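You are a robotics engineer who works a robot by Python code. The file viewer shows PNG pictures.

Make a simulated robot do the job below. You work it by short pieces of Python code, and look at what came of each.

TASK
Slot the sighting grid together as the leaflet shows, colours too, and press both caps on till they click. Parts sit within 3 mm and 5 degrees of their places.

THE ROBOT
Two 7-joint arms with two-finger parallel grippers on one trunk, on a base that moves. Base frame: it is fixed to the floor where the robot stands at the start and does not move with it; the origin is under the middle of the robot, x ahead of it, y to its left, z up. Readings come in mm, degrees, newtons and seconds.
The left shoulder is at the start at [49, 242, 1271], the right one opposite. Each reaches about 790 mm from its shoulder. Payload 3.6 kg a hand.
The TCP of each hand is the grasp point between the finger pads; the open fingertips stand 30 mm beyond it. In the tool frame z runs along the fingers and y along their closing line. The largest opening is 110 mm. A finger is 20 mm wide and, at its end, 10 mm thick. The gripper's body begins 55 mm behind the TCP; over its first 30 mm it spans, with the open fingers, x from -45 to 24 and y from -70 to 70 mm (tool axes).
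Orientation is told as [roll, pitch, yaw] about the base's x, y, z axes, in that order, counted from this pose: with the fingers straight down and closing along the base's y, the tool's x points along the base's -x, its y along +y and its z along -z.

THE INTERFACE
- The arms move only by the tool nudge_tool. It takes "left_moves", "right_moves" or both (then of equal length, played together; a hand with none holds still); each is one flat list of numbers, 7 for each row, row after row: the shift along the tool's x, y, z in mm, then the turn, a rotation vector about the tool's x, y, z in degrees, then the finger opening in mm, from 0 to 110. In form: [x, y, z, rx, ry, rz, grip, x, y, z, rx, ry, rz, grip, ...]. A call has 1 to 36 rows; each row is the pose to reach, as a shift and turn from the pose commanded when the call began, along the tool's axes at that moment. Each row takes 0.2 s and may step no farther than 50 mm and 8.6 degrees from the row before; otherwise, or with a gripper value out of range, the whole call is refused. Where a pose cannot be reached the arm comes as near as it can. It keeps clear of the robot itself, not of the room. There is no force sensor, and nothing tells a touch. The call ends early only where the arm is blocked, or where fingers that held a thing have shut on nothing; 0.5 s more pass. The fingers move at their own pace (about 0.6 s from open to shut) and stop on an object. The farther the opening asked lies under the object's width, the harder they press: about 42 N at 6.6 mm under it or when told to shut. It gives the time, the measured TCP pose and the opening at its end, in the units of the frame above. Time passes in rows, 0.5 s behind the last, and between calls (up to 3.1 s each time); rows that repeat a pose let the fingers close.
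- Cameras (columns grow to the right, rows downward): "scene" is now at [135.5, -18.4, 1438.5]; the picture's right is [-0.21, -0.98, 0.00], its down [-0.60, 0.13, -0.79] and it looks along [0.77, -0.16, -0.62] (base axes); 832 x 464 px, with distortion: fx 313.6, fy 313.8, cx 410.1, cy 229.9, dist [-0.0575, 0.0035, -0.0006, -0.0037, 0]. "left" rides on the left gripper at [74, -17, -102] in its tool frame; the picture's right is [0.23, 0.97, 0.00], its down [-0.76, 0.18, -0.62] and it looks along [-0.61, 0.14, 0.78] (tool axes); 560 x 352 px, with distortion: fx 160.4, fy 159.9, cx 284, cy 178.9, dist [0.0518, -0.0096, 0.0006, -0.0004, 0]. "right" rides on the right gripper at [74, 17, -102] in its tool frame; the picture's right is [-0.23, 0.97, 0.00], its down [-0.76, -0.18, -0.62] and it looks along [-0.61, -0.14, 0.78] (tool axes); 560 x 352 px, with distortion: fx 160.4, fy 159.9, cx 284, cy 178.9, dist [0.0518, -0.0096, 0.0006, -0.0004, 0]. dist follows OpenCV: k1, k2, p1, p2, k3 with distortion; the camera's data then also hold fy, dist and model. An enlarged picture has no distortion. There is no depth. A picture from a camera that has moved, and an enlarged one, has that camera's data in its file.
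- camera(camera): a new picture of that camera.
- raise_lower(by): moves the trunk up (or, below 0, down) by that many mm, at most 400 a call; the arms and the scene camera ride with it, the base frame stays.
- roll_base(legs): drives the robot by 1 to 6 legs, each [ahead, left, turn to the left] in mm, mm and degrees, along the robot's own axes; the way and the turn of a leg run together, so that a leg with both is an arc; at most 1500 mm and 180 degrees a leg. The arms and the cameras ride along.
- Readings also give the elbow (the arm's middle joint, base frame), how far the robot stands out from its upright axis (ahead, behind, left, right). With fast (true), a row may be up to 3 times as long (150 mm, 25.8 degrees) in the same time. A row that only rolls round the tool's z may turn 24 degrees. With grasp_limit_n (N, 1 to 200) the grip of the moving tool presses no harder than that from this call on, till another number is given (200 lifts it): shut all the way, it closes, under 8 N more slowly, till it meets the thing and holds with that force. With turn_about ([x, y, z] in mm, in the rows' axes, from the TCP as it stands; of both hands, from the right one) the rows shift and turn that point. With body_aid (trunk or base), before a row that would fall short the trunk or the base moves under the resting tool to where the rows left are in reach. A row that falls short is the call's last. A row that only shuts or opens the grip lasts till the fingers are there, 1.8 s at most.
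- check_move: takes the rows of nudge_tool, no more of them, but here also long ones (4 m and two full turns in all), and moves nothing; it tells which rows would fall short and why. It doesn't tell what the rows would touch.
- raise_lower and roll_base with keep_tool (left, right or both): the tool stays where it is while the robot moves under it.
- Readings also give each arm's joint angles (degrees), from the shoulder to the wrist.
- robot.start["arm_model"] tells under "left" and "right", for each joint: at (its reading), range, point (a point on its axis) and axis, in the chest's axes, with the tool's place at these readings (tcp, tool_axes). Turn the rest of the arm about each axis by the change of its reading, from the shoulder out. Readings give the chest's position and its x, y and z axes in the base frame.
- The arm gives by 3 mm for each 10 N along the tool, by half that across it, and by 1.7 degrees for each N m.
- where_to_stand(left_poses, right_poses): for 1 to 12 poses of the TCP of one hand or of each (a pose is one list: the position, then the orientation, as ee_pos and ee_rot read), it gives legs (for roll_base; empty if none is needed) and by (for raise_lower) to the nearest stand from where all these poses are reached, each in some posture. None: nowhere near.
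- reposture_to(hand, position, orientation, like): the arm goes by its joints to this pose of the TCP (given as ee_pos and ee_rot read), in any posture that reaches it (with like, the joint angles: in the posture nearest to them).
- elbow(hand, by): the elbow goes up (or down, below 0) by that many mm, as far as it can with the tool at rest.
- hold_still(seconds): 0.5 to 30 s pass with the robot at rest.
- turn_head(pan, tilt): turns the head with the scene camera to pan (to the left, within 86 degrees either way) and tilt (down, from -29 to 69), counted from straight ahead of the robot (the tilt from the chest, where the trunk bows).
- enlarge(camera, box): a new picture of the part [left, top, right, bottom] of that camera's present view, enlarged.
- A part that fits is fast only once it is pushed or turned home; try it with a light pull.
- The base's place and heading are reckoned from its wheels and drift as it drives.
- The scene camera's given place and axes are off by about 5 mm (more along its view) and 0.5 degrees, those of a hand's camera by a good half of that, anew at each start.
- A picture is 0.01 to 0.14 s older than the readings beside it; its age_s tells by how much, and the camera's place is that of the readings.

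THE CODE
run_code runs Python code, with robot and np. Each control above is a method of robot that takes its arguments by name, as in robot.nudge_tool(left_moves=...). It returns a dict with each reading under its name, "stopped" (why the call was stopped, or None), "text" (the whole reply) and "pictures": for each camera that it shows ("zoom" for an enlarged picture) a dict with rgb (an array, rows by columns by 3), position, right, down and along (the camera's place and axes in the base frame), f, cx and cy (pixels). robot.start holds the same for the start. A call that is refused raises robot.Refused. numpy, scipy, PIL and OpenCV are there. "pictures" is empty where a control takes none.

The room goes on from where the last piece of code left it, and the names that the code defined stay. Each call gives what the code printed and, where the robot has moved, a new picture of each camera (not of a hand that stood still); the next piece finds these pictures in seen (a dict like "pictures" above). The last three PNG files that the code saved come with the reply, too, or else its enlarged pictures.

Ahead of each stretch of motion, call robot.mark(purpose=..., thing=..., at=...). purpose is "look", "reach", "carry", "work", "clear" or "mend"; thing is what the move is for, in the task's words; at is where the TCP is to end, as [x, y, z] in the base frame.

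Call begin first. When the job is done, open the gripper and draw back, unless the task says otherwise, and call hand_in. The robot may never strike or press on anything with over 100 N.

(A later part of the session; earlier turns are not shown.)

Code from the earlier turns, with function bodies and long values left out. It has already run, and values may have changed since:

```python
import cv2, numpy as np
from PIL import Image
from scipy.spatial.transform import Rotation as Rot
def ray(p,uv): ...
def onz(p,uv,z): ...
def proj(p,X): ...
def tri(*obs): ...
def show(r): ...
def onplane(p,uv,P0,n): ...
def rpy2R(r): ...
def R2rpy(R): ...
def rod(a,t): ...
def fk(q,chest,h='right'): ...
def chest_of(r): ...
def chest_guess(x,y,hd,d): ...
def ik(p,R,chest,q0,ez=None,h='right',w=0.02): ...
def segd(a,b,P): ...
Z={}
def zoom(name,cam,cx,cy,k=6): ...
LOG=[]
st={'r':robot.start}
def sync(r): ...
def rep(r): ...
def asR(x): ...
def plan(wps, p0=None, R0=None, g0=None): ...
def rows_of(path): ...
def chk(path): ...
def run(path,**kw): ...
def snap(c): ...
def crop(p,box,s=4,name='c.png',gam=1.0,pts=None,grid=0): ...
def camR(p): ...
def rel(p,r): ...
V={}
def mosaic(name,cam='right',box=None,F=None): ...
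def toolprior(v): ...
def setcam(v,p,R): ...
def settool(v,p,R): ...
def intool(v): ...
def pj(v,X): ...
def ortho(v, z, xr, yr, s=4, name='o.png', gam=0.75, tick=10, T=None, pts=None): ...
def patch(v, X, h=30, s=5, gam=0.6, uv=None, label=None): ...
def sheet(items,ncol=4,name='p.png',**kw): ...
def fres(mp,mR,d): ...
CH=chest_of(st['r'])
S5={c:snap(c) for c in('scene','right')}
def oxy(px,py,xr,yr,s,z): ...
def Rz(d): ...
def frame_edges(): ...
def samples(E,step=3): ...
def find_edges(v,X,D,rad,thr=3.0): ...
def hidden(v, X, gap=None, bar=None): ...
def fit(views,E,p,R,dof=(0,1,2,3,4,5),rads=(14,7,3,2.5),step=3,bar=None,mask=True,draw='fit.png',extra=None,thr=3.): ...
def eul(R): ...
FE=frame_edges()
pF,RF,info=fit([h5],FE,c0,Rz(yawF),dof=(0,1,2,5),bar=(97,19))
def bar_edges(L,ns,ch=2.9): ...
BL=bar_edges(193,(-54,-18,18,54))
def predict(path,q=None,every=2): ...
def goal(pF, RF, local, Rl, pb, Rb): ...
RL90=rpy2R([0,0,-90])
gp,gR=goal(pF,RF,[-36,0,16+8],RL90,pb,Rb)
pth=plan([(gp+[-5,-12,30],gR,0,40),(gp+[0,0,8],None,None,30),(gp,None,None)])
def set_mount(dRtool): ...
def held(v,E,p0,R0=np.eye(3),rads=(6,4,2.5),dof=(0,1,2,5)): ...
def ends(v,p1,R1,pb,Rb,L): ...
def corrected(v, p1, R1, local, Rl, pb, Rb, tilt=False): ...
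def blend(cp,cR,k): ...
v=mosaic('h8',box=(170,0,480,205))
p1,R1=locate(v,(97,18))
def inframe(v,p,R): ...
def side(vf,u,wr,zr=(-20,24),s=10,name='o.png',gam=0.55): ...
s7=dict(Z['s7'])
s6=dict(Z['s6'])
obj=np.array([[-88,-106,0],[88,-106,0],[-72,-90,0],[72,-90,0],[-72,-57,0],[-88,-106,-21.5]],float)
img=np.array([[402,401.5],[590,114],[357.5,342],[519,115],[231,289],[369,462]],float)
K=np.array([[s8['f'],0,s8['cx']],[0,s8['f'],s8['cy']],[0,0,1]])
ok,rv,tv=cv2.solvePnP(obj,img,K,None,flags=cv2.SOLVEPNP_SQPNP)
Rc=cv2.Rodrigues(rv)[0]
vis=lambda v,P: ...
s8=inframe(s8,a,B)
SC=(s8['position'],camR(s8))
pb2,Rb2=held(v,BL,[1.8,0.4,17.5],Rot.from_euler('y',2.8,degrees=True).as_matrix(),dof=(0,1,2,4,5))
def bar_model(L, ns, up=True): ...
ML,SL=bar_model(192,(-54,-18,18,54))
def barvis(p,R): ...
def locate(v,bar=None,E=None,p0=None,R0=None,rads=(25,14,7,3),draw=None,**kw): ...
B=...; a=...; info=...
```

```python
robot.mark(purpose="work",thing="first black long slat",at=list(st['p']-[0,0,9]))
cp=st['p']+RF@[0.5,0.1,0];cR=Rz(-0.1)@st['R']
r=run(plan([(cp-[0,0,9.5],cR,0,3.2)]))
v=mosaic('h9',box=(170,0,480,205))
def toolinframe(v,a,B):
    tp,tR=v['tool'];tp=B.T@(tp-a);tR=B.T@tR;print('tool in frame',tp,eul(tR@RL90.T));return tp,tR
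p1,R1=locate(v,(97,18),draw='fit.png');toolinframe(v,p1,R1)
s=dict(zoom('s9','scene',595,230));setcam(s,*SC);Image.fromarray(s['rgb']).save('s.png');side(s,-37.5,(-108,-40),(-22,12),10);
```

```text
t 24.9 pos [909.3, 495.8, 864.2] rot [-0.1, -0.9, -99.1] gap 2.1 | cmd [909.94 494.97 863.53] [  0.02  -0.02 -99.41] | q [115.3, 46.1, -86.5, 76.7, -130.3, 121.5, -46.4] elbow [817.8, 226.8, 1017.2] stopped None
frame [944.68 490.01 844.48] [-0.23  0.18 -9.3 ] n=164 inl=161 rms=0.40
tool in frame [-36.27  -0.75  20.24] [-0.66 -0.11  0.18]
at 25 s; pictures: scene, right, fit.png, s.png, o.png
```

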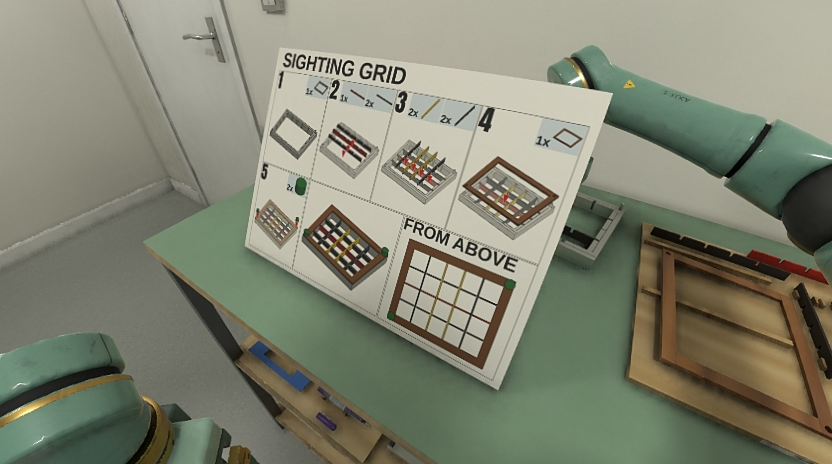

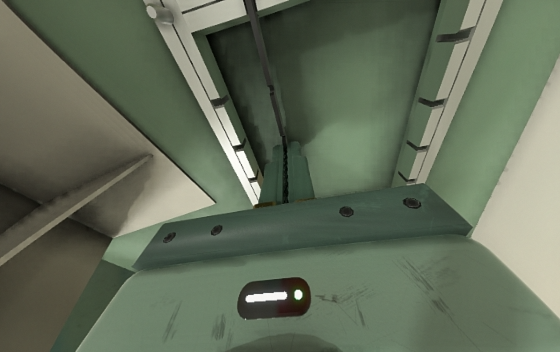

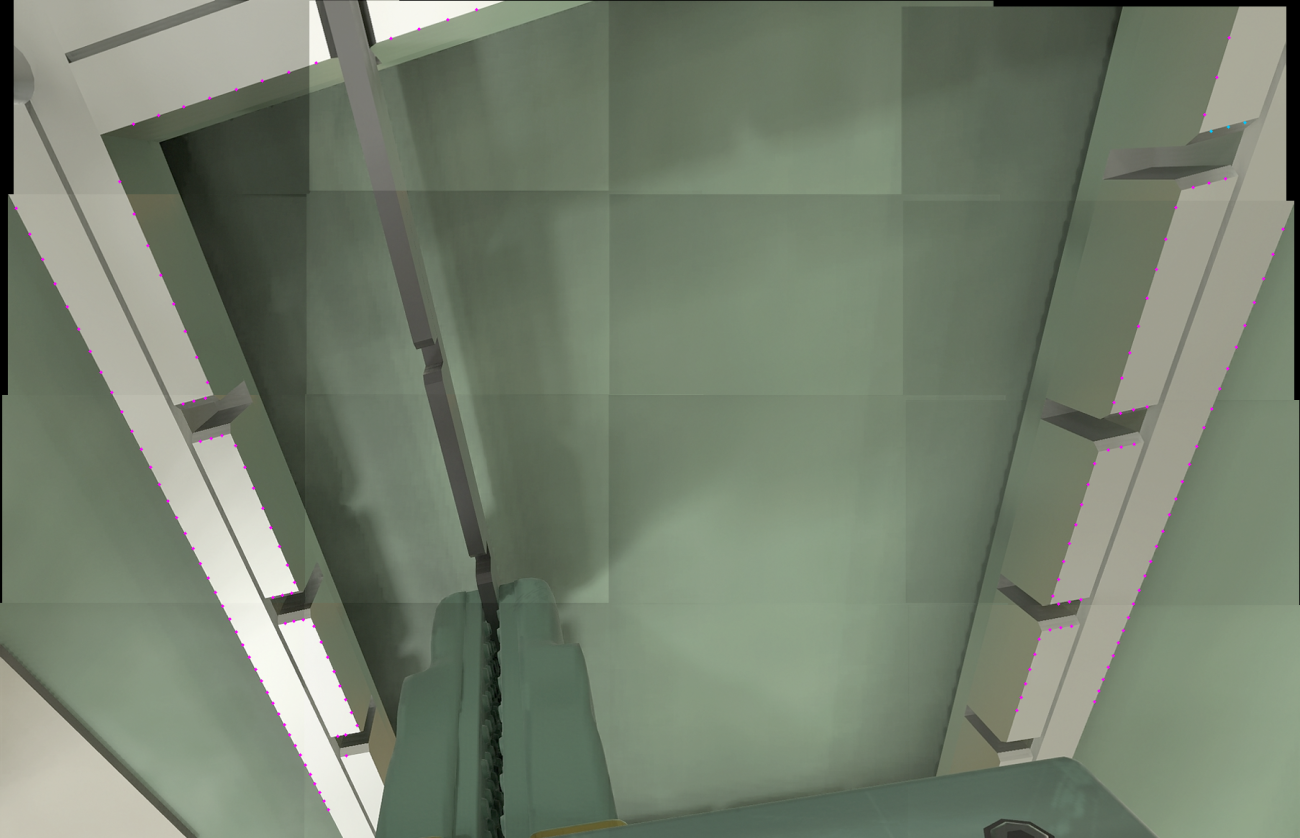

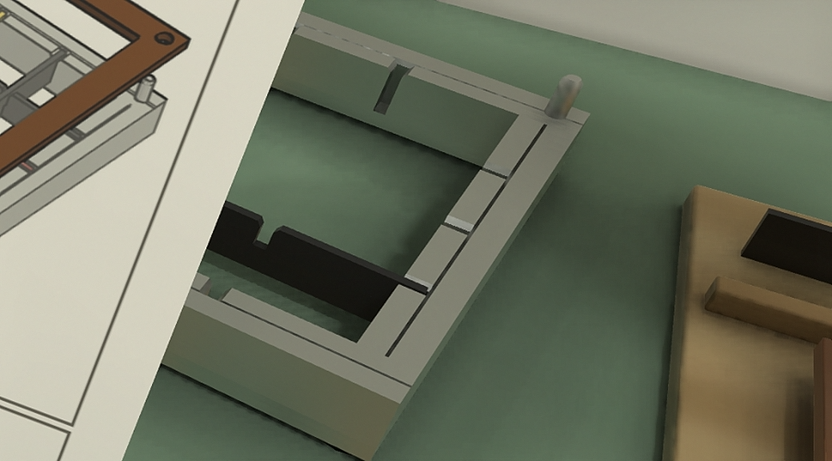

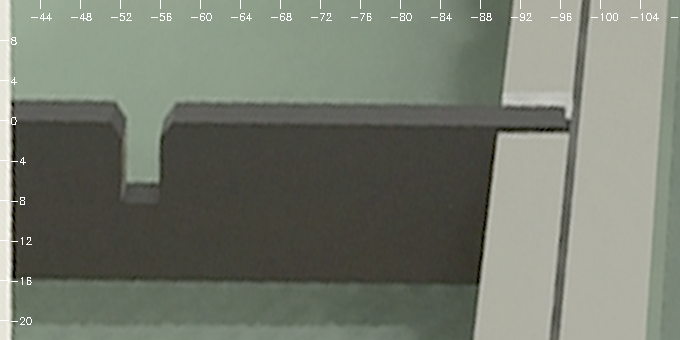

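```python
pF=np.array([944.9,490.4,844.6]);RF=Rz(-9.35)
BL=bar_edges(192,(-54,-18,18,54),3.0);BS=bar_edges(156,(),3.0)
h2=V['h2']
print('wall',[onz(S5['right'],uv,823) for uv in[(470,160),(500,10)]])
ortho(h2,845.5,(795,1035),(-30,300),3.6)
vs=dict(V['s5']);setcam(vs,pF+RF@SC[0],RF@SC[1])
ortho(vs,845.5,(950,1035),(100,345),4.5,'o2.png');
```

```text
wall [array([1150.46,  145.03,  823.  ]), array([1111.15,  365.83,  823.  ])]
at 25 s; pictures: o.png, o2.png
```

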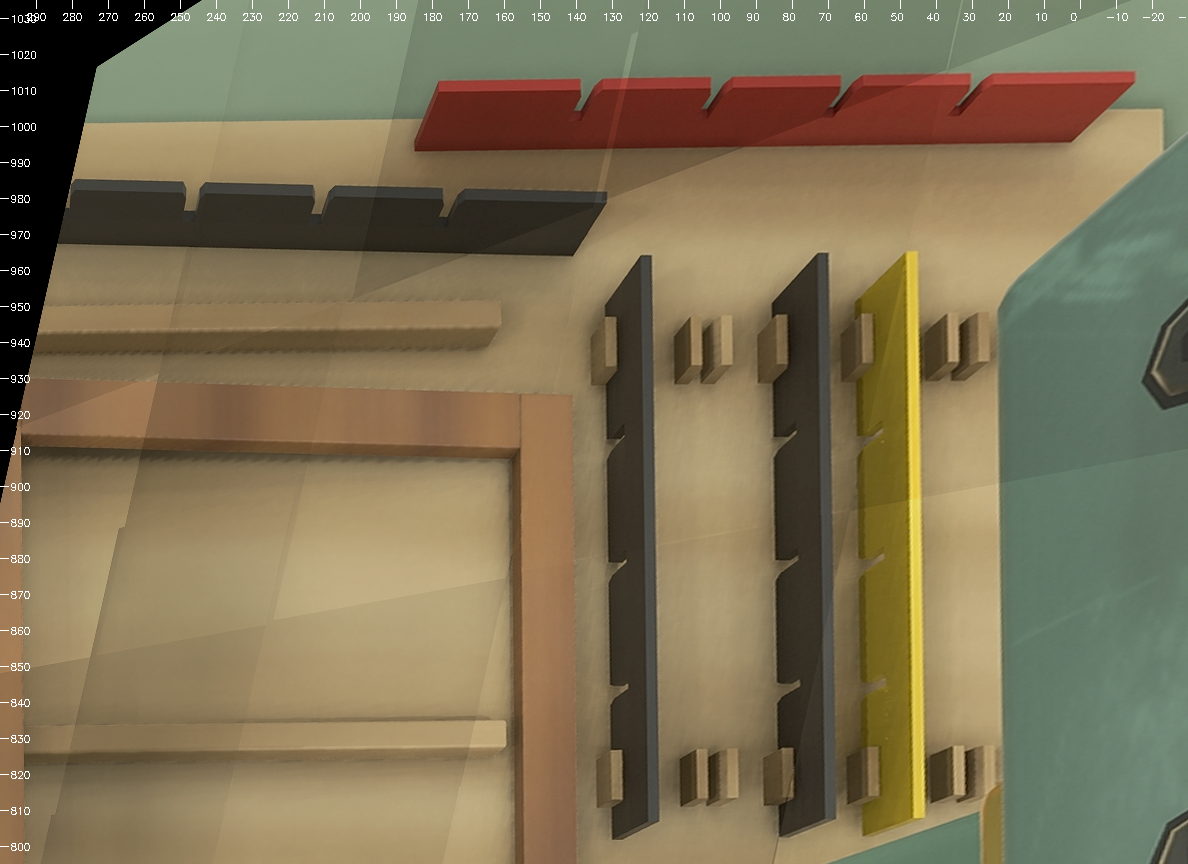

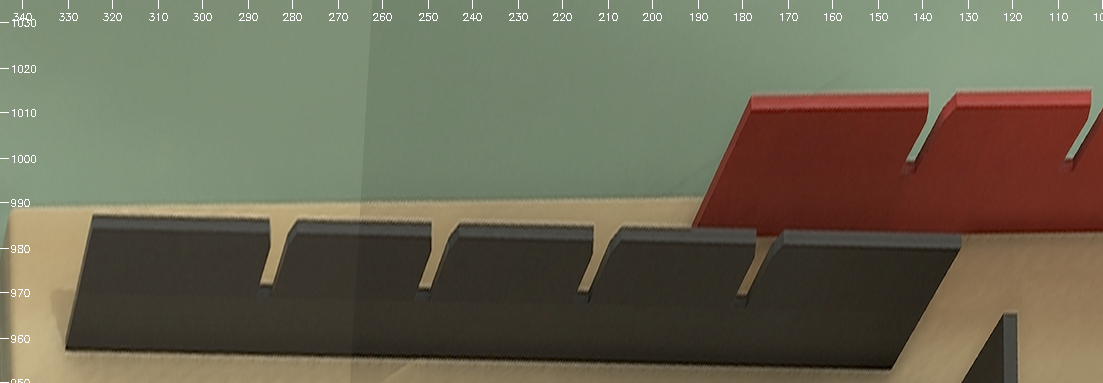

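```python
def arc(p0,p1,zc,R1,g,step=45,hold=0):
    # rise, cross over at height zc and come down, as one rounded path
    p0=np.array(p0,float);p1=np.array(p1,float);d=(p1-p0)*[1,1,0];L=np.linalg.norm(d);u=d/L;a=min(25,L/4)
    return [([*p0[:2],max(zc-12,p0[2]+5)],None,None,22),([*(p0+u*a)[:2],zc],None,None,step),([*(p1-u*a)[:2],zc],R1,g,step),([*(p1-u*4)[:2],(zc+p1[2])/2],None,None,step),(p1,None,None,20)]
def go(path,purpose,thing,at=None,**kw):
    t=robot.check_move(right_moves=rows_of(path))['text']
    if 'every row' not in t: print(t);raise SystemExit('not moved')
    robot.mark(purpose=purpose,thing=thing,at=[float(x) for x in (path[-1][0] if at is None else at)])
    return run(path,**kw)
P=st['p'].copy()
r=go(plan([(P,None,16),(P+[0,0,28],None,16,14)]),"clear","first black long slat")
v=mosaic('h10',box=(170,0,480,205));p1,R1=locate(v)
def seated(v,p1,R1,M,p0,Rl,lim=26):
    hv=inframe(v,p1,R1);f=lambda v,P:(P[:,2]<0.1)&(P[:,0]>lim)
    q,Q,info=fit([hv],M,p0,Rl,dof=(0,1,2,5),rads=(6,3,2),mask=False,extra=f,thr=1.2,step=2);print('seated',q,eul(Q@Rl.T),info)
seated(v,p1,R1,BL,[-36,0,-0.3],RL90,0)
ortho(inframe(v,p1,R1),0,(-60,-10),(0,108),9,'o.png',tick=4);
```

```text
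t 26.2 pos [909.7, 495.1, 892.5] rot [-0.1, -0.2, -99.2] gap 15.8 | cmd [909.94 494.97 891.53] [  0.02  -0.02 -99.41] | q [119.0, 45.9, -87.3, 76.1, -130.0, 124.2, -48.2] elbow [813.0, 229.6, 1031.9] stopped None
frame [945.02 489.93 845.35] [-0.1   0.17 -9.33] n=202 inl=199 rms=0.38
seated [-35.81   0.47   1.67] [0.   0.   0.15] n=87 inl=87 rms=0.20
at 26 s; pictures: scene, right, fit.png, o.png
```

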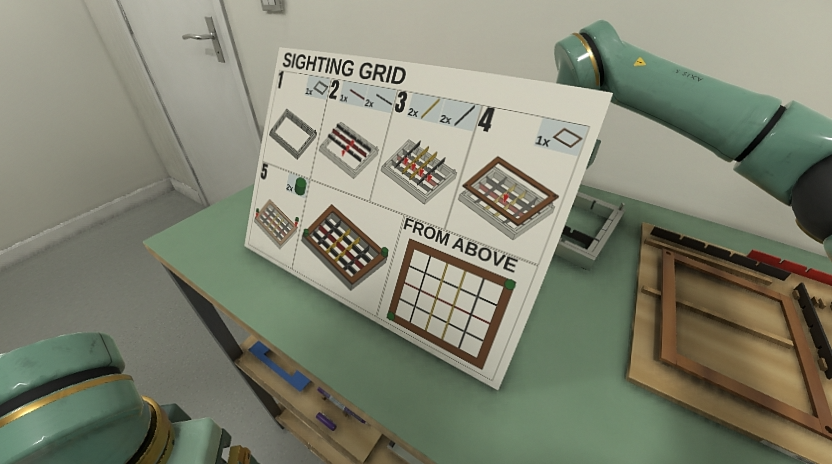

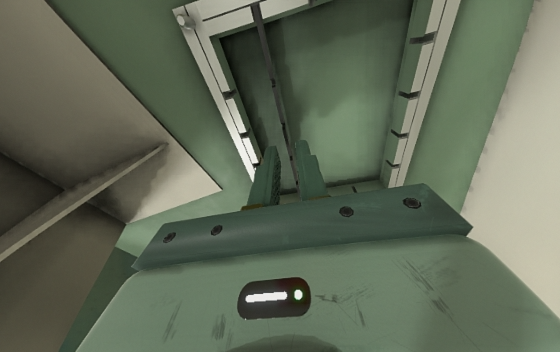

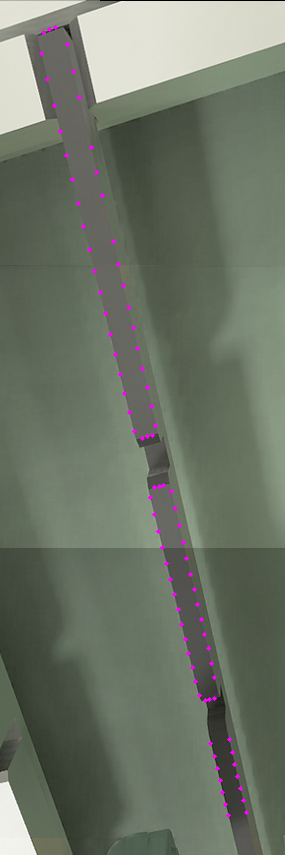

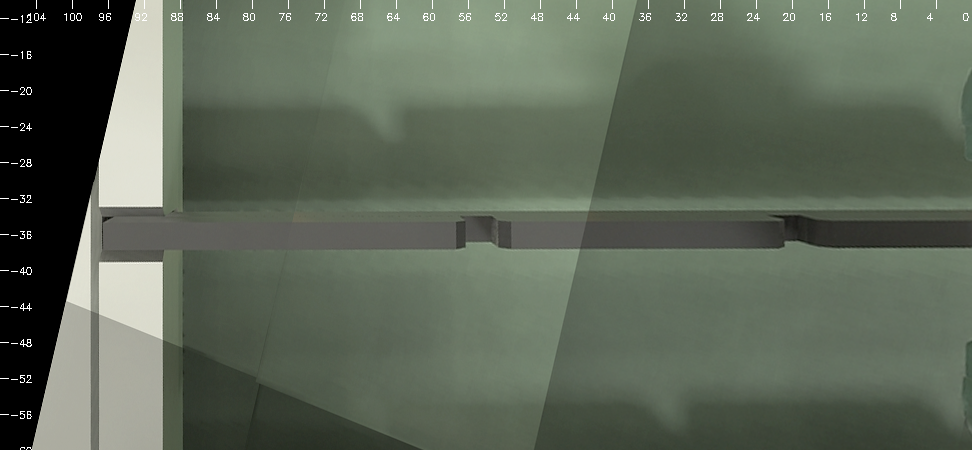

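```python
LL=192.5
def long_edges():
    E=[e for e in bar_edges(LL,(-54,-18,18,54),3.0)[:10]]
    for x,z in((LL/2,0),(57,0),(51,0),(19.9,1.9)): E.append(([x,-.7,z],[x,.7,z]))
    return E
BL=long_edges()
seated(v,p1,R1,BL,[-36,0,-0.3],RL90,0);held(V['h7'],BL,[1.1,0.2,19.8],rads=(3,2))
tg=np.array([983.3,234,886])
r=go(plan([([930,440,912],None,16,45),([980,262,912],[0,0,-91.4],16,47),(tg+[0,4,10],None,None,30),(tg,None,None)]),"reach","second black long slat",at=tg-[0,0,23])
v=mosaic('h11',box=(200,0,400,205));print(v['prior'][0],R2rpy(v['prior'][1]))
def onboard(v,M,p0,R0,lim=-30):
    f=lambda v,P:(P[:,0]>lim)
    q,Q,info=fit([v],M,p0,R0,dof=(0,1,5),rads=(9,6,3),extra=f,thr=1.2,step=2)
    print('fixed z',q,R2rpy(Q),info)
    q,Q,info=fit([v],M,q,Q,dof=(0,1,2,5),rads=(4,3,2),extra=f,thr=1.2,step=2)
    obs,e=fit.last;print('free z',q,R2rpy(Q),info,{int(i):round(float(e[obs[0][4]==i].mean()),1) for i in set(obs[0][4])});return q,Q
q,Q=onboard(v,BL,[983.2,228,845.5],rpy2R([0,0,-91.4]))
ortho(v,q[2],(965,1000),(170,335),7,pts=[(q+Q@[x,0,0])[:2] for x in(LL/2,54,18,-18)]);
```

```text
seated [-35.9    0.37   0.75] [0.   0.   0.15] n=85 inl=85 rms=0.25
held [ 1.57  0.29 18.94] [ 0.    0.   -0.03] n=47 inl=47 rms=0.37 {6: 0.2, 7: -0.2, 8: 0.2, 9: -0.2, 11: 0.1, 12: -1.0, 13: 0.5}
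t 28.1 pos [982.2, 234.8, 887.1] rot [0.0, 0.3, -91.3] gap 15.8 | cmd [983.3 234.  886. ] [  0.    0.  -91.4] | q [129.6, 80.8, -97.1, 83.5, -133.2, 126.9, -85.6] elbow [771.2, 44.6, 1017.8] stopped None
[981.58 234.6  887.52] [ -0.02   0.21 -91.34]
fixed z [982.59 227.38 845.5 ] [  0.     0.   -91.46] n=103 inl=95 rms=0.30
free z [982.73 227.7  846.94] [  0.     0.   -91.45] n=104 inl=104 rms=0.21 {2: 0.1, 4: 0.1, 5: -0.1, 6: 0.2, 7: -0.2, 8: 0.2, 9: -0.2, 10: -0.1, 11: 0.4, 12: -0.5, 13: 0.1}
at 28 s; pictures: scene, right, fit2.png, fit.png, o.png
```

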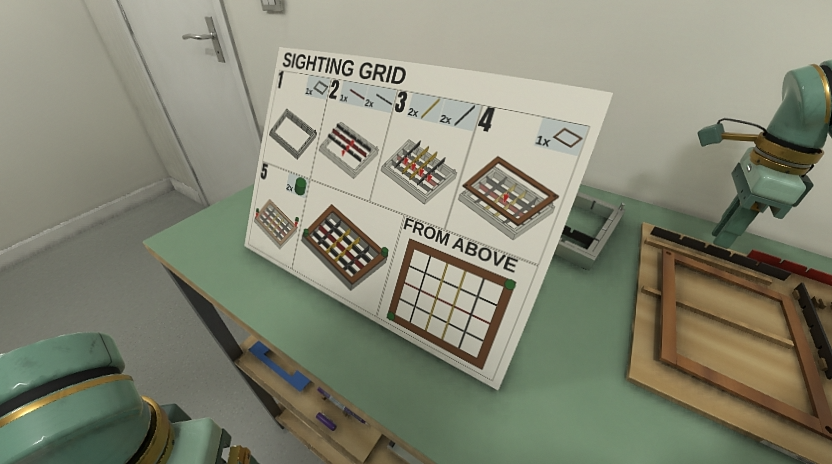

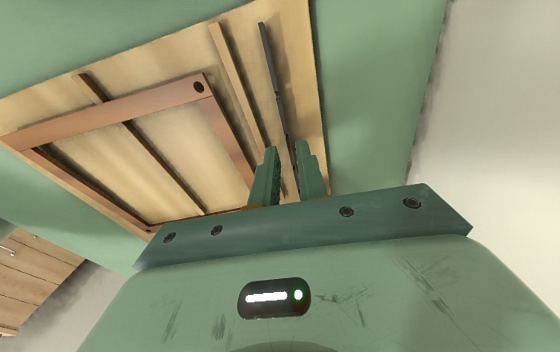

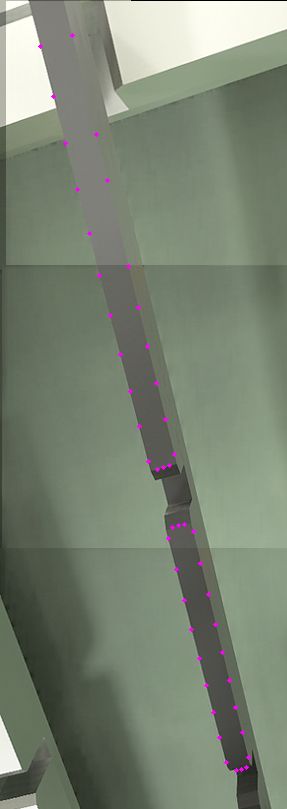

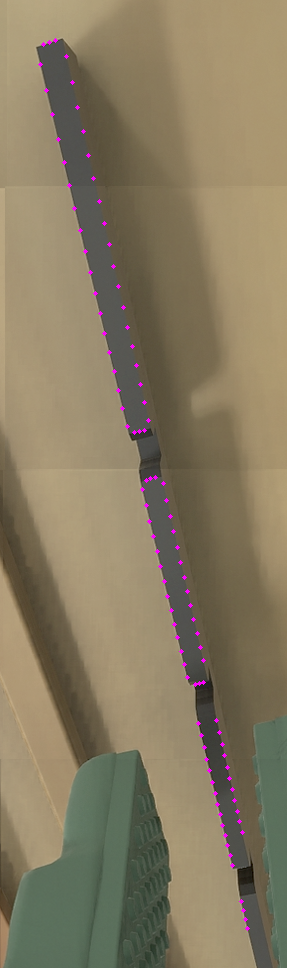

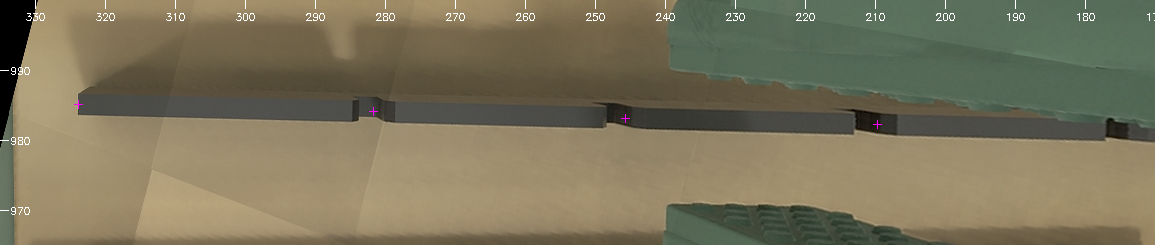

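```python
G=np.array([984.2,233.7,862.2])
r=go(plan([(G+[0,0,12],[0,0,-91.5],16,15),(G+[0,0,3],None,None,10),(G,None,None),(G,None,0)]),"reach","second black long slat")
v=mosaic('h12',box=(200,0,340,160));pb,Rb=held(v,BL,[-6,0.3,16.5],rads=(12,6,3,2))
assert 1<r['right_finger_gap']<3.5 and abs(pb[0]+6)<3 and abs(pb[2]-16.5)<3
pb=pb+[-0.3,-0.1,0.8]
gp,gR=goal(pF,RF,[36,0,16+4],RL90,pb,np.eye(3));gp=gp+[1.0,0,0];print(gp)
pth=plan([(G+[0,0,30],None,0,15),(G+[0,15,52],None,0,45),([gp[0]-2,gp[1]-15,914],gR,0,45),(gp+[0,0,12],None,0,45),(gp+[0,0,3],None,0),(gp,None,0)])
predict(pth,every=4)
r=go(pth,"carry","second black long slat",at=gp-[0,0,20])
def both(name,u,z0,w0=0,tilt=0):
    global p1,R1,v
    v=mosaic(name,box=(100,0,480,205))
    p1,R1=locate(v,(97,18));hv=inframe(v,p1,R1)
    s=dict(zoom('s'+name,'scene',595,230));setcam(s,*SC)
    a,B,info=fit([s],FE,np.zeros(3),np.eye(3),dof=(0,1),rads=(5,3,2),extra=vis,step=2,draw=None);s=inframe(s,a,B);print('scene shift',a,info)
    tp,tR=toolinframe(v,p1,R1)
    p0=tp+tR@pb;R0=Rot.from_euler('x',tilt,degrees=True).as_matrix()@tR
    q,Q,info=fit([hv,s],ML,p0,R0,dof=(0,1,2,3,5),rads=(5,3,2),mask=False,extra=barvis(p0,R0),thr=1.2,step=2,draw=None)
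    print('slat top centre',q,eul(Q@RL90.T),info,'bottom ends',q+Q@[LL/2,0,16],q+Q@[-LL/2,0,16],'| in tool',tR.T@(q-tp),eul(tR.T@Q))
    Image.fromarray(s['rgb']).save('s.png');side(s,q[0]-1.5,(-108,-30),(-22,24),9)
    return tR.T@(q-tp),tR.T@Q
ML,SL=bar_model(LL,(-54,-18,18,54))
pb,Rb=both('h13',36,20)
```

```text
t 29.8 pos [983.1, 235.6, 862.0] rot [0.0, 0.2, -91.3] gap 1.9 | cmd [984.2 233.7 862.2] [  0.    0.  -91.5] | q [125.5, 81.5, -96.9, 84.0, -130.0, 120.9, -82.2] elbow [769.3, 40.7, 1012.6] stopped None
held [-4.74  0.49 13.21] [ 0.    0.   -0.03] n=46 inl=46 rms=0.07 {6: -0.0, 7: 0.0, 8: 0.0, 9: -0.0, 11: 0.0, 12: -0.0}
Traceback (most recent call last):
  File "code39", line 5, in <module>
    assert 1<r['right_finger_gap']<3.5 and abs(pb[0]+6)<3 and abs(pb[2]-16.5)<3
           ^^^^^^^^^^^^^^^^^^^^^^^^^^^^^^^^^^^^^^^^^^^^^^^^^^^^^^^^^^^^^^^^^^^^
AssertionError
at 30 s; pictures: scene, right, fit2.png
```

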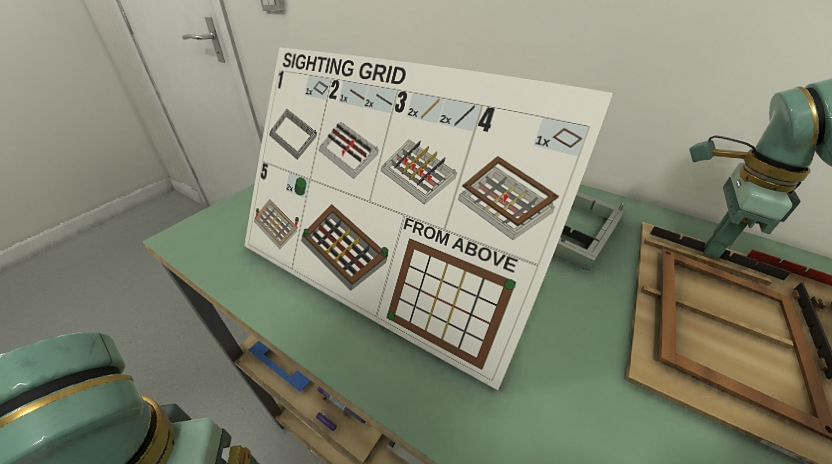

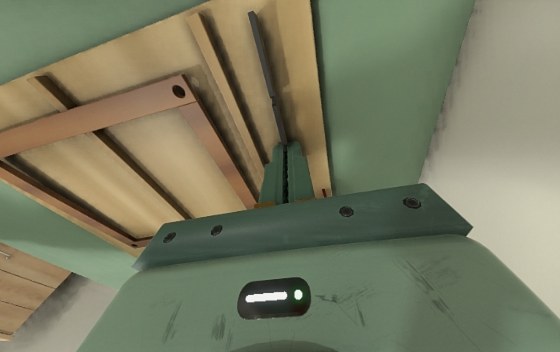

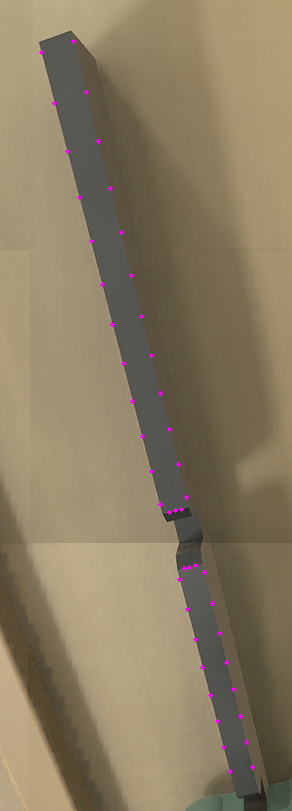

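```python
def long_edges():
    E=[e for e in bar_edges(LL,(-54,-18,18,54),3.06)[:10]]
    for x,z in((LL/2,0),(57.06,0),(50.94,0),(19.8,2.0)): E.append(([x,-.7,z],[x,.7,z]))
    return E
BL=long_edges()
def held(v,E,p0,R0=np.eye(3),dof=(0,1,2,5)):
    w=intool(v);best=None
    for dx in np.arange(-3,3.1,0.5):
        try: p,R,info=fit([w],E,np.array(p0)+[dx,0,0],R0,dof=dof,rads=(6,4,2.5),draw=None,thr=1.5)
        except Exception: continue
        obs,e=fit.last;sc=np.exp(-(e/1.0)**2).sum()
        if best is None or sc>best[0]: best=(sc,p,R)
    p,R,info=fit([w],E,best[1],best[2],dof=dof,rads=(2.5,),draw='fit2.png',thr=1.5)
    obs,e=fit.last;print('held',p,eul(R),info,{int(i):round(float(e[obs[0][4]==i].mean()),1) for i in set(obs[0][4])});return p,R
pb,Rb=held(V['h12'],BL,[-7,0.3,16])
ML,SL=bar_model(LL,(-54,-18,18,54))
def both(name,tilt=0):
    global p1,R1,v
    v=mosaic(name,box=(100,0,480,205))
    p1,R1=locate(v,(97,18));hv=inframe(v,p1,R1)
    s=dict(zoom('s'+name,'scene',595,230));setcam(s,*SC)
    a,B,info=fit([s],FE,np.zeros(3),np.eye(3),dof=(0,1),rads=(5,3,2),extra=vis,step=2,draw=None);s=inframe(s,a,B);print('scene shift',a,info)
    tp,tR=toolinframe(v,p1,R1)
    p0=tp+tR@pb;R0=Rot.from_euler('x',tilt,degrees=True).as_matrix()@tR
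    q,Q,info=fit([hv,s],ML,p0,R0,dof=(0,1,2,3,5),rads=(5,3,2),mask=False,extra=barvis(p0,R0),thr=1.2,step=2,draw=None)
    print('slat top centre',q,eul(Q@RL90.T),info,'bottom ends',q+Q@[LL/2,0,16],q+Q@[-LL/2,0,16],'| in tool',tR.T@(q-tp),eul(tR.T@Q))
    Image.fromarray(s['rgb']).save('s.png');side(s,q[0]-1.5,(-108,-30),(-22,24),9)
    return tR.T@(q-tp),tR.T@Q
assert abs(pb[0]+7)<3 and abs(pb[2]-16)<2.5
gp,gR=goal(pF,RF,[36,0,16+5],RL90,pb,np.eye(3));gp=gp+[1.0,-0.5,0];print(gp)
pth=plan([(G+[0,0,30],None,0,15),(G+[0,15,52],None,0,45),([gp[0]-2,gp[1]-15,914],gR,0,45),(gp+[0,0,12],None,0,45),(gp+[0,0,3],None,0),(gp,None,0)])
predict(pth,every=4)
r=go(pth,"carry","second black long slat",at=gp-[0,0,21])
pb2,Rb2=both('h13')
```

```text
held [-5.21  0.22 15.52] [ 0.    0.   -0.03] n=49 inl=49 rms=0.26 {6: 0.2, 7: -0.2, 8: 0.3, 9: -0.3, 10: -0.1, 11: 0.1, 12: 0.0}
[982.05 489.23 881.12]
0 [ 128.   81.  -97.   83. -132.  124.  -84.] 0.0 elbow [ 772.   44. 1016.] leaf 298
4 [ 128.   67.  -94.   77. -133.  129.  -77.] 0.0 elbow [ 799.  110. 1038.] leaf 259
8 [ 122.   42.  -90.   55. -131.  126.  -66.] 0.0 elbow [ 808.  248. 1048.] leaf 170
11 [ 118.   40.  -89.   53. -131.  121.  -64.] 0.0 elbow [ 809.  261. 1030.] leaf 168
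t 32.5 pos [980.5, 490.8, 880.4] rot [-0.1, -0.2, -99.2] gap 1.9 | cmd [982.05 489.23 881.12] [  0.     0.   -99.35] | q [118.1, 39.6, -88.6, 52.8, -131.1, 121.7, -64.0] elbow [808.1, 260.3, 1030.2] stopped None
frame [945.27 490.85 844.77] [ 0.    0.14 -9.3 ] n=270 inl=270 rms=0.39
scene shift [-0.03  0.05  0.  ] n=225 inl=218 rms=0.16
tool in frame [35.43  5.47 36.3 ] [-0.11 -0.04  0.12]
slat top centre [35.7   0.18 20.79] [-0.09 -0.04  0.14] n=183 inl=171 rms=0.29 bottom ends [35.48 96.4   4.64] [ 35.94 -96.1    4.93] | in tool [-5.26  0.25 15.52] [-0.    0.02 -0.01]
at 32 s; pictures: scene, right, fit2.png, s.png, o.png
```

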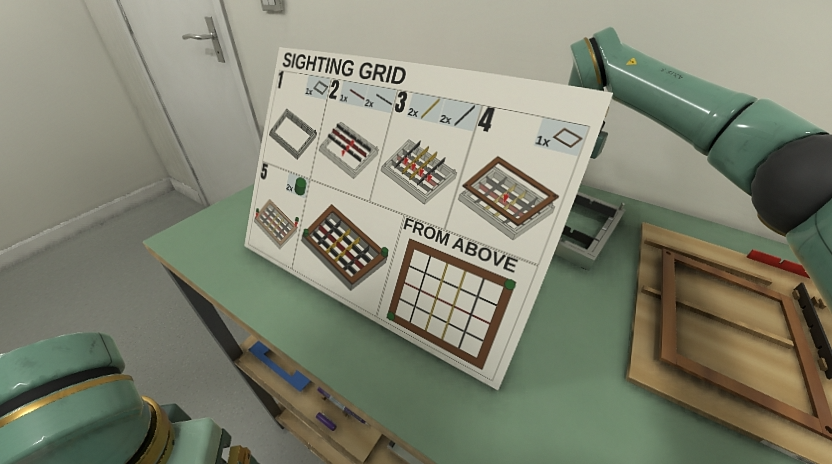

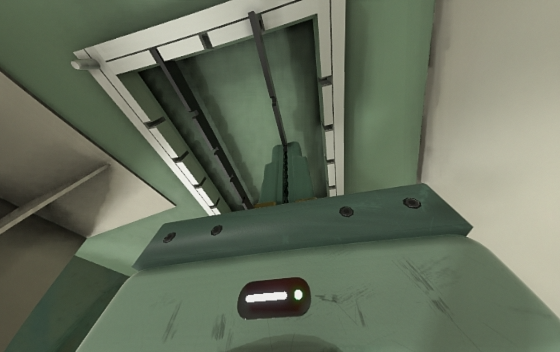

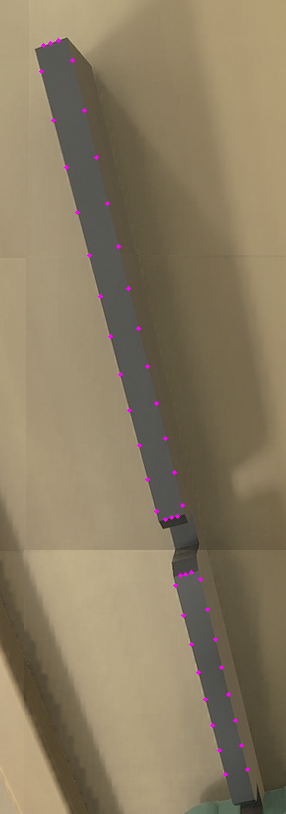

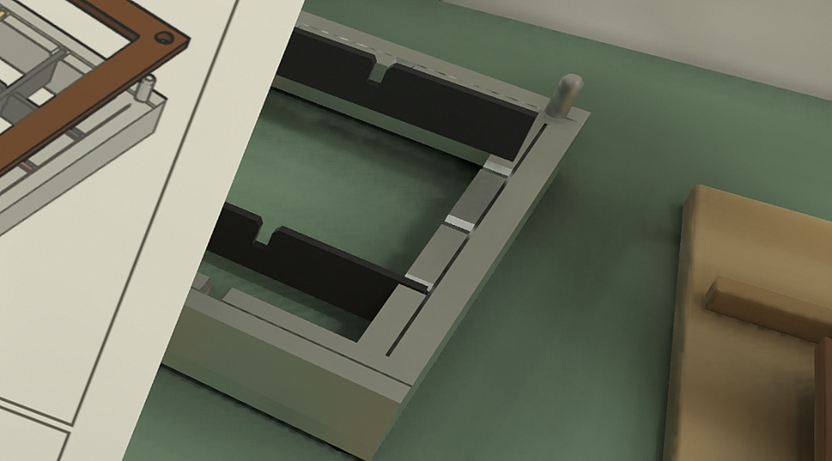

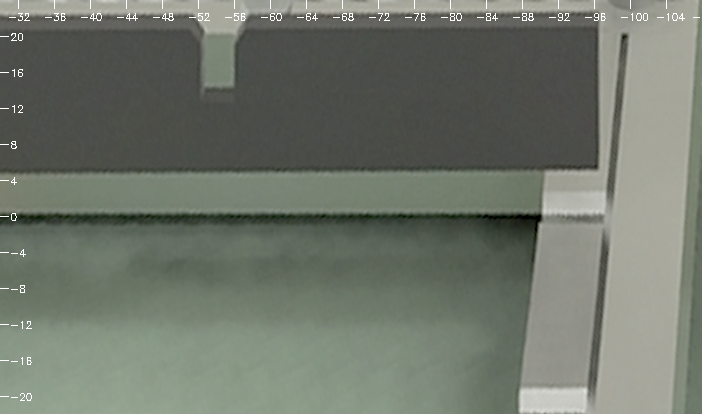

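```python
cp=st['p']+RF@[0.3,-0.15,0];cR=Rz(-0.08)@st['R']
r=go(plan([(cp-[0,0,9],cR,0,3),(cp-[0,0,21.3],cR,0,4.2)]),"work","second black long slat")
pb2,Rb2=both('h14')
```

```text
t 34.3 pos [982.5, 490.4, 860.5] rot [0.0, 0.2, -99.1] gap 1.9 | cmd [982.32 489.03 859.82] [  0.     0.   -99.43] | q [115.3, 40.6, -87.4, 54.5, -130.6, 118.8, -61.7] elbow [810.6, 257.6, 1019.6] stopped None
frame [945.2  490.61 844.98] [ 0.06  0.09 -9.33] n=219 inl=216 rms=0.43
scene shift [-0.07  0.02  0.  ] n=250 inl=250 rms=0.19
tool in frame [35.56  4.73 15.46] [ 0.12 -0.05  0.14]
slat top centre [35.8  -0.62 -0.4 ] [ 0.02 -0.05  0.12] n=148 inl=145 rms=0.23 bottom ends [ 35.62  95.63 -16.37] [ 36.01 -96.86 -16.44] | in tool [-5.39  0.21 15.85] [ 0.   -0.1   0.02]
at 34 s; pictures: scene, right, s.png, o.png
```

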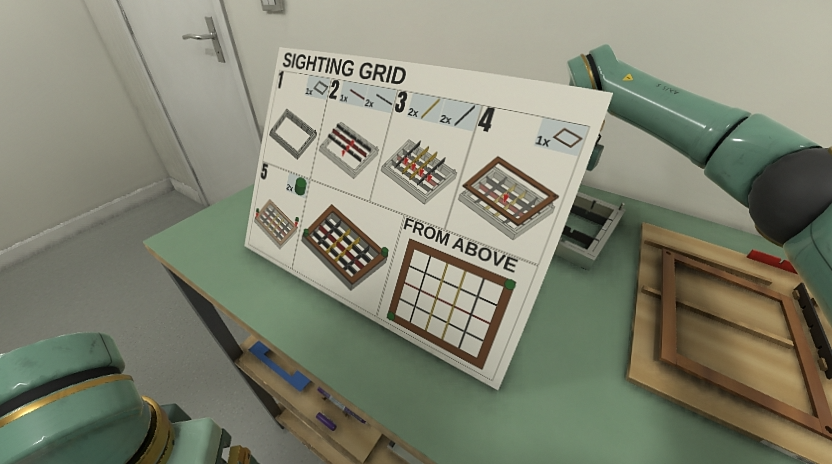

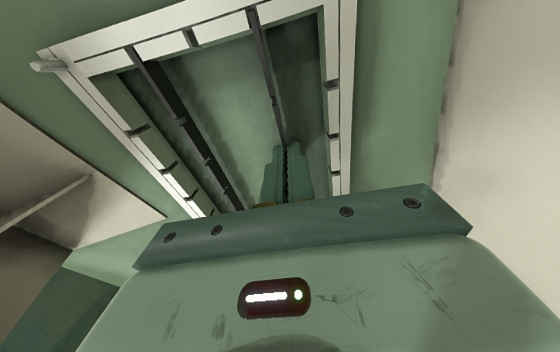

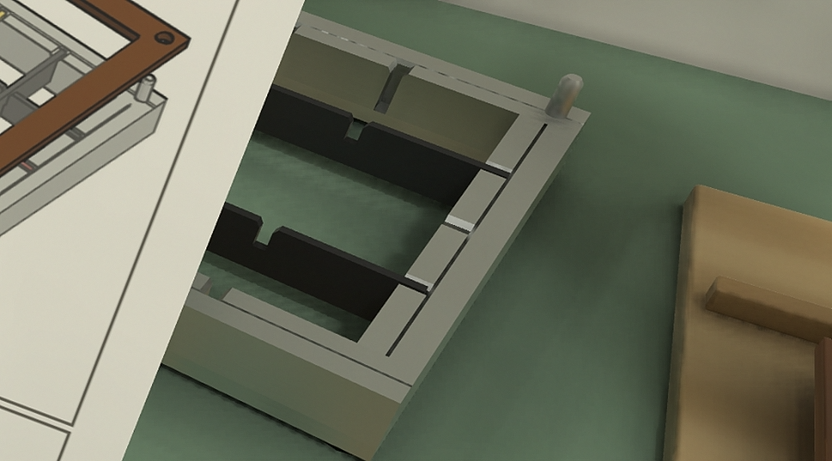

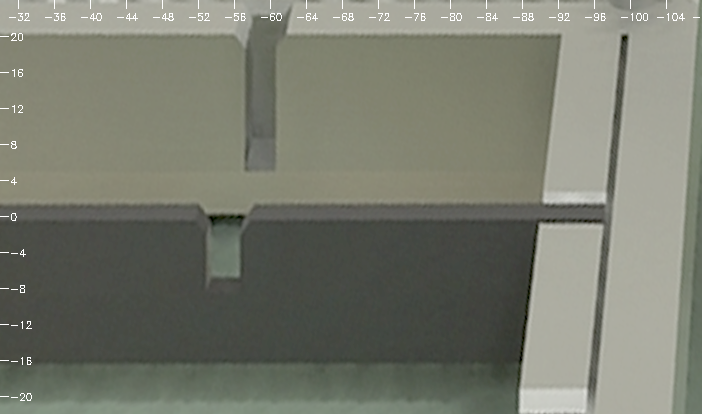

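```python
P=st['p'].copy()
r=go(plan([(P,None,16),(P+[0,0,30],None,16,15)]),"clear","second black long slat")
tg=np.array([1013.8,87.5,886])
pth=plan([([986,460,914],None,16,45),([1012,115,914],[0,0,-89.4],16,48),(tg+[0,4,10],None,None,32),(tg,None,None)])
predict(pth,every=4)
r=go(pth,"reach","red long slat",at=tg-[0,0,23])
v=mosaic('h15',box=(60,0,400,215));print(v['prior'][0],R2rpy(v['prior'][1]))
q,Q=onboard(v,BL,[1012.8,81.5,845.8],rpy2R([0,0,-89.3]))
ortho(v,q[2],(795,1030),(-50,190),4.5,pts=[(q+Q@[x,0,0])[:2] for x in(LL/2,54,18,-18)]);
```

```text
t 35.6 pos [982.1, 489.2, 890.4] rot [0.0, 0.2, -99.2] gap 15.9 | cmd [982.32 489.03 889.82] [  0.     0.   -99.43] | q [119.4, 39.4, -89.4, 51.9, -130.7, 122.4, -65.0] elbow [809.8, 261.9, 1034.0] stopped None
0 [ 123.   44.  -91.   56. -131.  126.  -67.] 0.0 elbow [ 810.  237. 1048.] leaf 180
4 [ 129.   70.  -96.   74. -134.  129.  -83.] 0.0 elbow [ 794.   95. 1037.] leaf 289
8 [ 139.   86. -100.   69. -149.  139. -117.] 0.0 elbow [ 754.   17. 1016.] leaf 298
10 [ 138.   90. -101.   68. -144.  132. -116.] 0.0 elbow [ 745.    5. 1006.] leaf 298
t 38.2 pos [1014.6, 90.9, 888.0] rot [-0.2, -0.1, -89.4] gap 15.9 | cmd [1013.8   87.5  886. ] [  0.    0.  -89.4] | q [138.0, 89.1, -101.5, 67.7, -144.5, 132.5, -116.0] elbow [748.3, 7.4, 1005.1] stopped None
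[1014.34   90.41  887.79] [ -0.2   -0.17 -89.43]
fixed z [1011.52   81.62  845.8 ] [  0.     0.   -90.29] n=55 inl=32 rms=0.61
free z [1011.49   81.55  845.55] [  0.     0.   -90.28] n=43 inl=32 rms=0.58 {2: -1.5, 4: 0.6, 5: 0.2, 7: -1.0, 9: -0.5, 10: -0.2, 11: 0.8, 12: 0.0, 13: -0.2}
at 38 s; pictures: scene, right, fit.png, o.png
```

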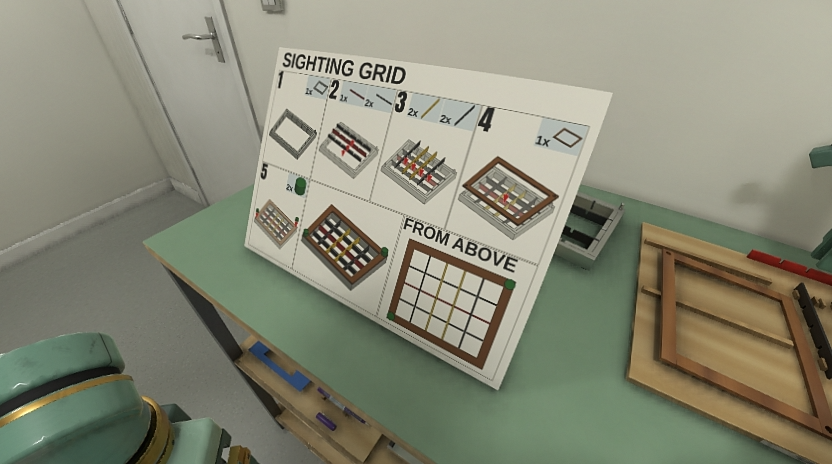

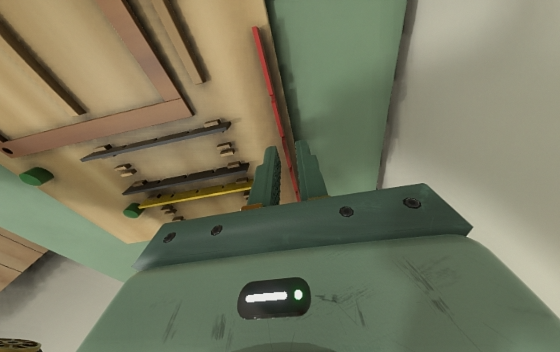

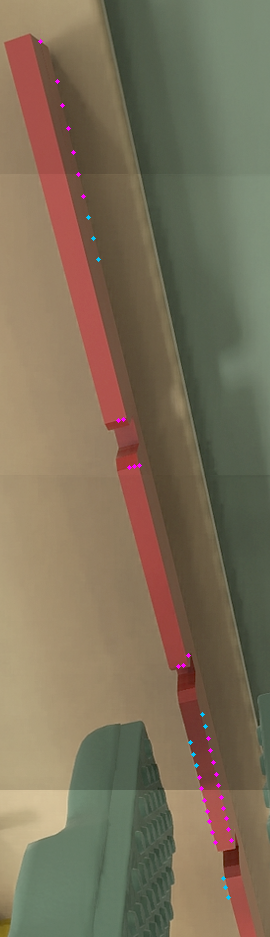

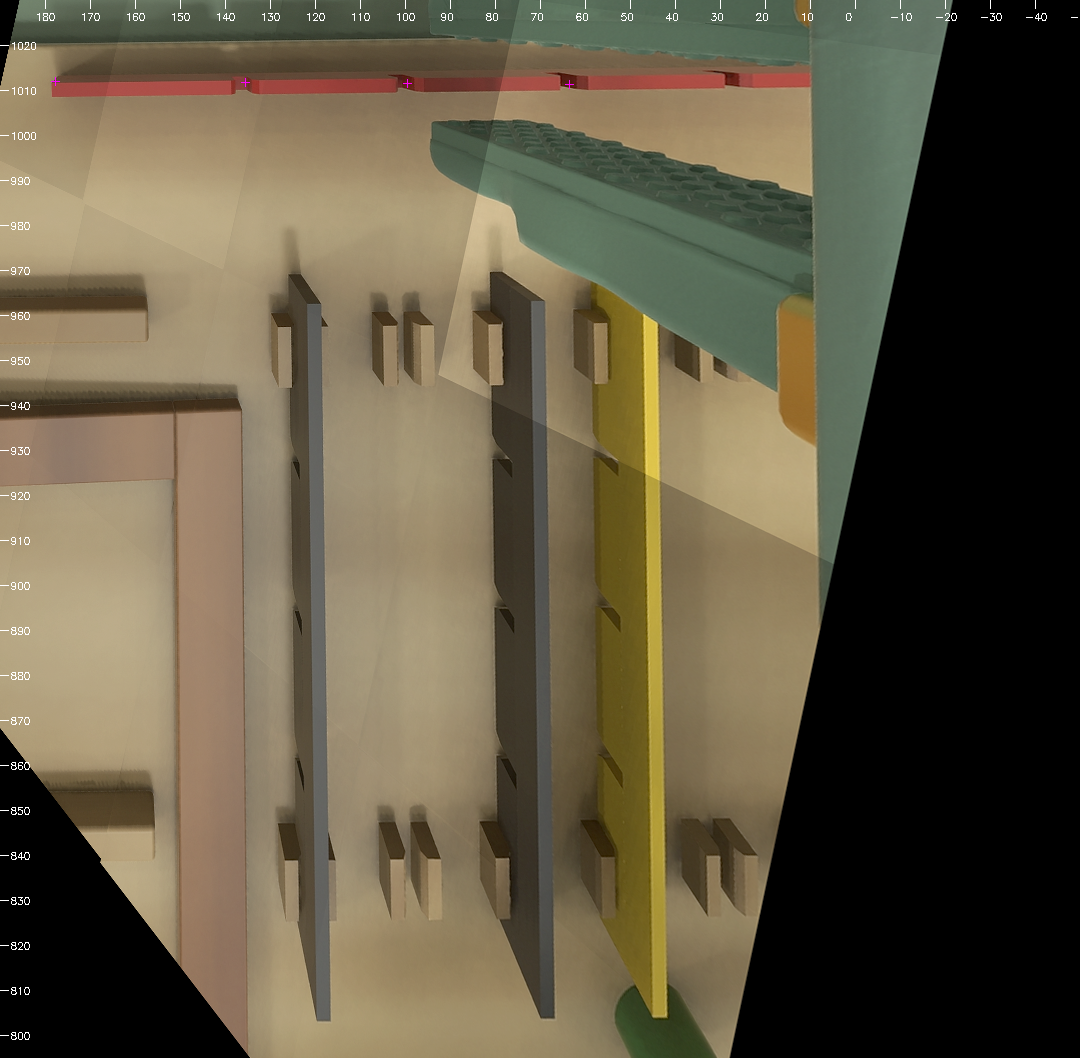

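```python
def onboard(v,M,p0,R0,lim=-30):
    f=lambda v,P:(P[:,0]>lim);best=None
    for dy in np.arange(-4,4.1,1):
      for dx in np.arange(-3,3.1,1):
        try: q,Q,info=fit([v],M,np.array(p0)+R0@[dx,dy,0],R0,dof=(0,1,5),rads=(6,3),extra=f,thr=1.2,step=3,draw=None)
        except Exception: continue
        obs,e=fit.last;sc=np.exp(-(e/1.2)**2).sum()
        if best is None or sc>best[0]: best=(sc,q,Q,info)
    _,q,Q,info=best;print('fixed z',q,R2rpy(Q),info)
    q2,Q2,info=fit([v],M,q,Q,dof=(0,1,2,5),rads=(4,3,2),extra=f,thr=1.2,step=2)
    obs,e=fit.last;print('free z',q2,R2rpy(Q2),info,{int(i):round(float(e[obs[0][4]==i].mean()),1) for i in set(obs[0][4])});return q2,Q2
q,Q=onboard(v,BL,[1011.4,82,845.8],rpy2R([0,0,-89.3]))
print(snap('right')['position'],v['read']['cp'],fk(v['read']['q'],CH)[0])
for c,R_,d in LOG[4:]: print(c,np.array(d['right_ee_pos'])-c,fk(d['right_joint angles'],CH)[0]-c,np.array(d['right_ee_rot'])-R2rpy(R_))
```

```text
fixed z [1011.41   81.63  845.8 ] [  0.     0.   -89.26] n=74 inl=72 rms=0.41
free z [1011.71   82.12  848.26] [  0.     0.   -89.26] n=106 inl=106 rms=0.24 {2: 0.1, 3: -0.1, 4: 0.2, 5: -0.2, 6: 0.2, 7: -0.3, 8: 0.3, 9: -0.3, 10: -0.1, 11: -0.1, 12: 0.0, 13: 0.6}
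[1030.7  164.4  989.3] [1030.7  164.4  989.3] [1014.64   90.02  887.37]
[909.76 493.04 886.85] [-0.96  0.16 -0.95] [ 0.65 -1.17  0.05] [ 0.2  -0.3   0.13]
[908.91 495.29 882.03] [-1.51  0.51 -0.43] [-0.74 -0.32  1.14] [-0.19 -0.12 -0.16]
[909.43 494.96 873.03] [-0.73  1.24 -1.23] [-0.14 -0.35  0.09] [ 0.08 -0.18  0.11]
[909.94 494.97 863.53] [-0.64  0.83  0.67] [0.05 0.01 1.23] [-0.12 -0.88  0.31]
[909.94 494.97 891.53] [-0.24  0.13  0.97] [-0.11 -0.16  1.15] [-0.12 -0.18  0.21]
[983.3 234.  886. ] [-1.1  0.8  1.1] [-1.99  0.54  2.38] [0.  0.3 0.1]
[984.2 233.7 862.2] [-1.1  1.9 -0.2] [-0.83 -0.18  0.42] [0.  0.2 0.2]
[982.05 489.23 881.12] [-1.55  1.57 -0.72] [-0.86  0.71  1.18] [-0.1  -0.2   0.15]
[982.32 489.03 859.82] [0.18 1.37 0.68] [-1.11 -0.06  0.97] [0.   0.2  0.33]
[982.32 489.03 889.82] [-0.22  0.17  0.58] [ 0.47 -0.28  1.53] [0.   0.2  0.23]
[1013.8   87.5  886. ] [0.8 3.4 2. ] [0.84 2.52 1.37] [-0.2 -0.1  0. ]
at 38 s; pictures: fit.png
```

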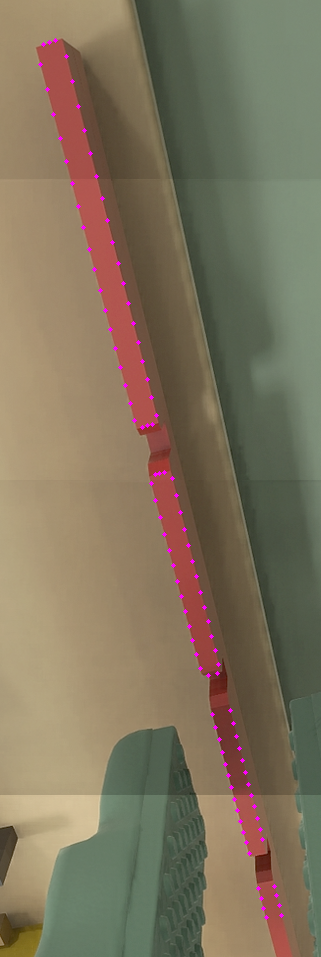

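```python
G=np.array([1011.5,86.8,863.0])
r=go(plan([(G+[0,0,15],[0,0,-89.35],16,15),(G+[0,0,3],None,None,7),(G,None,None),(G,None,0)]),"reach","red long slat")
v=mosaic('h16',box=(200,0,340,160));pb,Rb=held(v,BL,[-6,0.3,16.5])
assert 1<r['right_finger_gap']<3.5 and abs(pb[0]+6)<3.5 and abs(pb[2]-16.5)<2.5
gp,gR=goal(pF,RF,[0,0,16+5],RL90,pb,np.eye(3));gp=gp+[0.9,-0.3,0];gR=Rz(-0.15)@gR;print(gp)
pth=plan([(G+[0,0,30],None,0,15),(G+[-3,15,52],None,0,45),([gp[0]+1,gp[1]-15,914],gR,0,47),(gp+[0,0,12],None,0,45),(gp+[0,0,3],None,0),(gp,None,0)])
r=go(pth,"carry","red long slat",at=gp-[0,0,21])
pb2,Rb2=both('h17')
```

```text
t 40.0 pos [1012.9, 88.8, 862.8] rot [-0.2, -0.1, -89.5] gap 1.9 | cmd [1011.5   86.8  863. ] [  0.     0.   -89.35] | q [135.3, 90.8, -102.8, 69.5, -139.2, 126.1, -111.3] elbow [742.7, 3.0, 1000.5] stopped None
held [-5.51  0.36 15.  ] [ 0.    0.   -0.16] n=49 inl=49 rms=0.30 {6: 0.2, 7: -0.3, 8: 0.4, 9: -0.3, 10: -0.1, 11: 0.0, 12: 0.1}
[946.34 495.6  880.6 ]
t 43.5 pos [945.5, 498.5, 879.7] rot [-0.2, -0.3, -99.3] gap 1.9 | cmd [946.34 495.6  880.6 ] [  0.    0.  -99.5] | q [117.8, 42.7, -88.0, 64.8, -130.3, 122.1, -55.2] elbow [810.3, 244.4, 1026.1] stopped None
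frame [944.63 490.72 844.88] [-0.02  0.15 -9.37] n=266 inl=265 rms=0.40
scene shift [ 0.28 -0.05  0.  ] n=236 inl=235 rms=0.19
tool in frame [-0.41  6.77 34.91] [-0.22 -0.    0.07]
slat top centre [-0.16  1.14 19.22] [ 0.1  -0.    0.12] n=183 inl=171 rms=0.41 bottom ends [-0.36 97.42  3.39] [  0.05 -95.08   3.05] | in tool [-5.57  0.25 15.71] [-0.    0.32 -0.05]
at 43 s; pictures: scene, right, fit2.png, s.png, o.png
```

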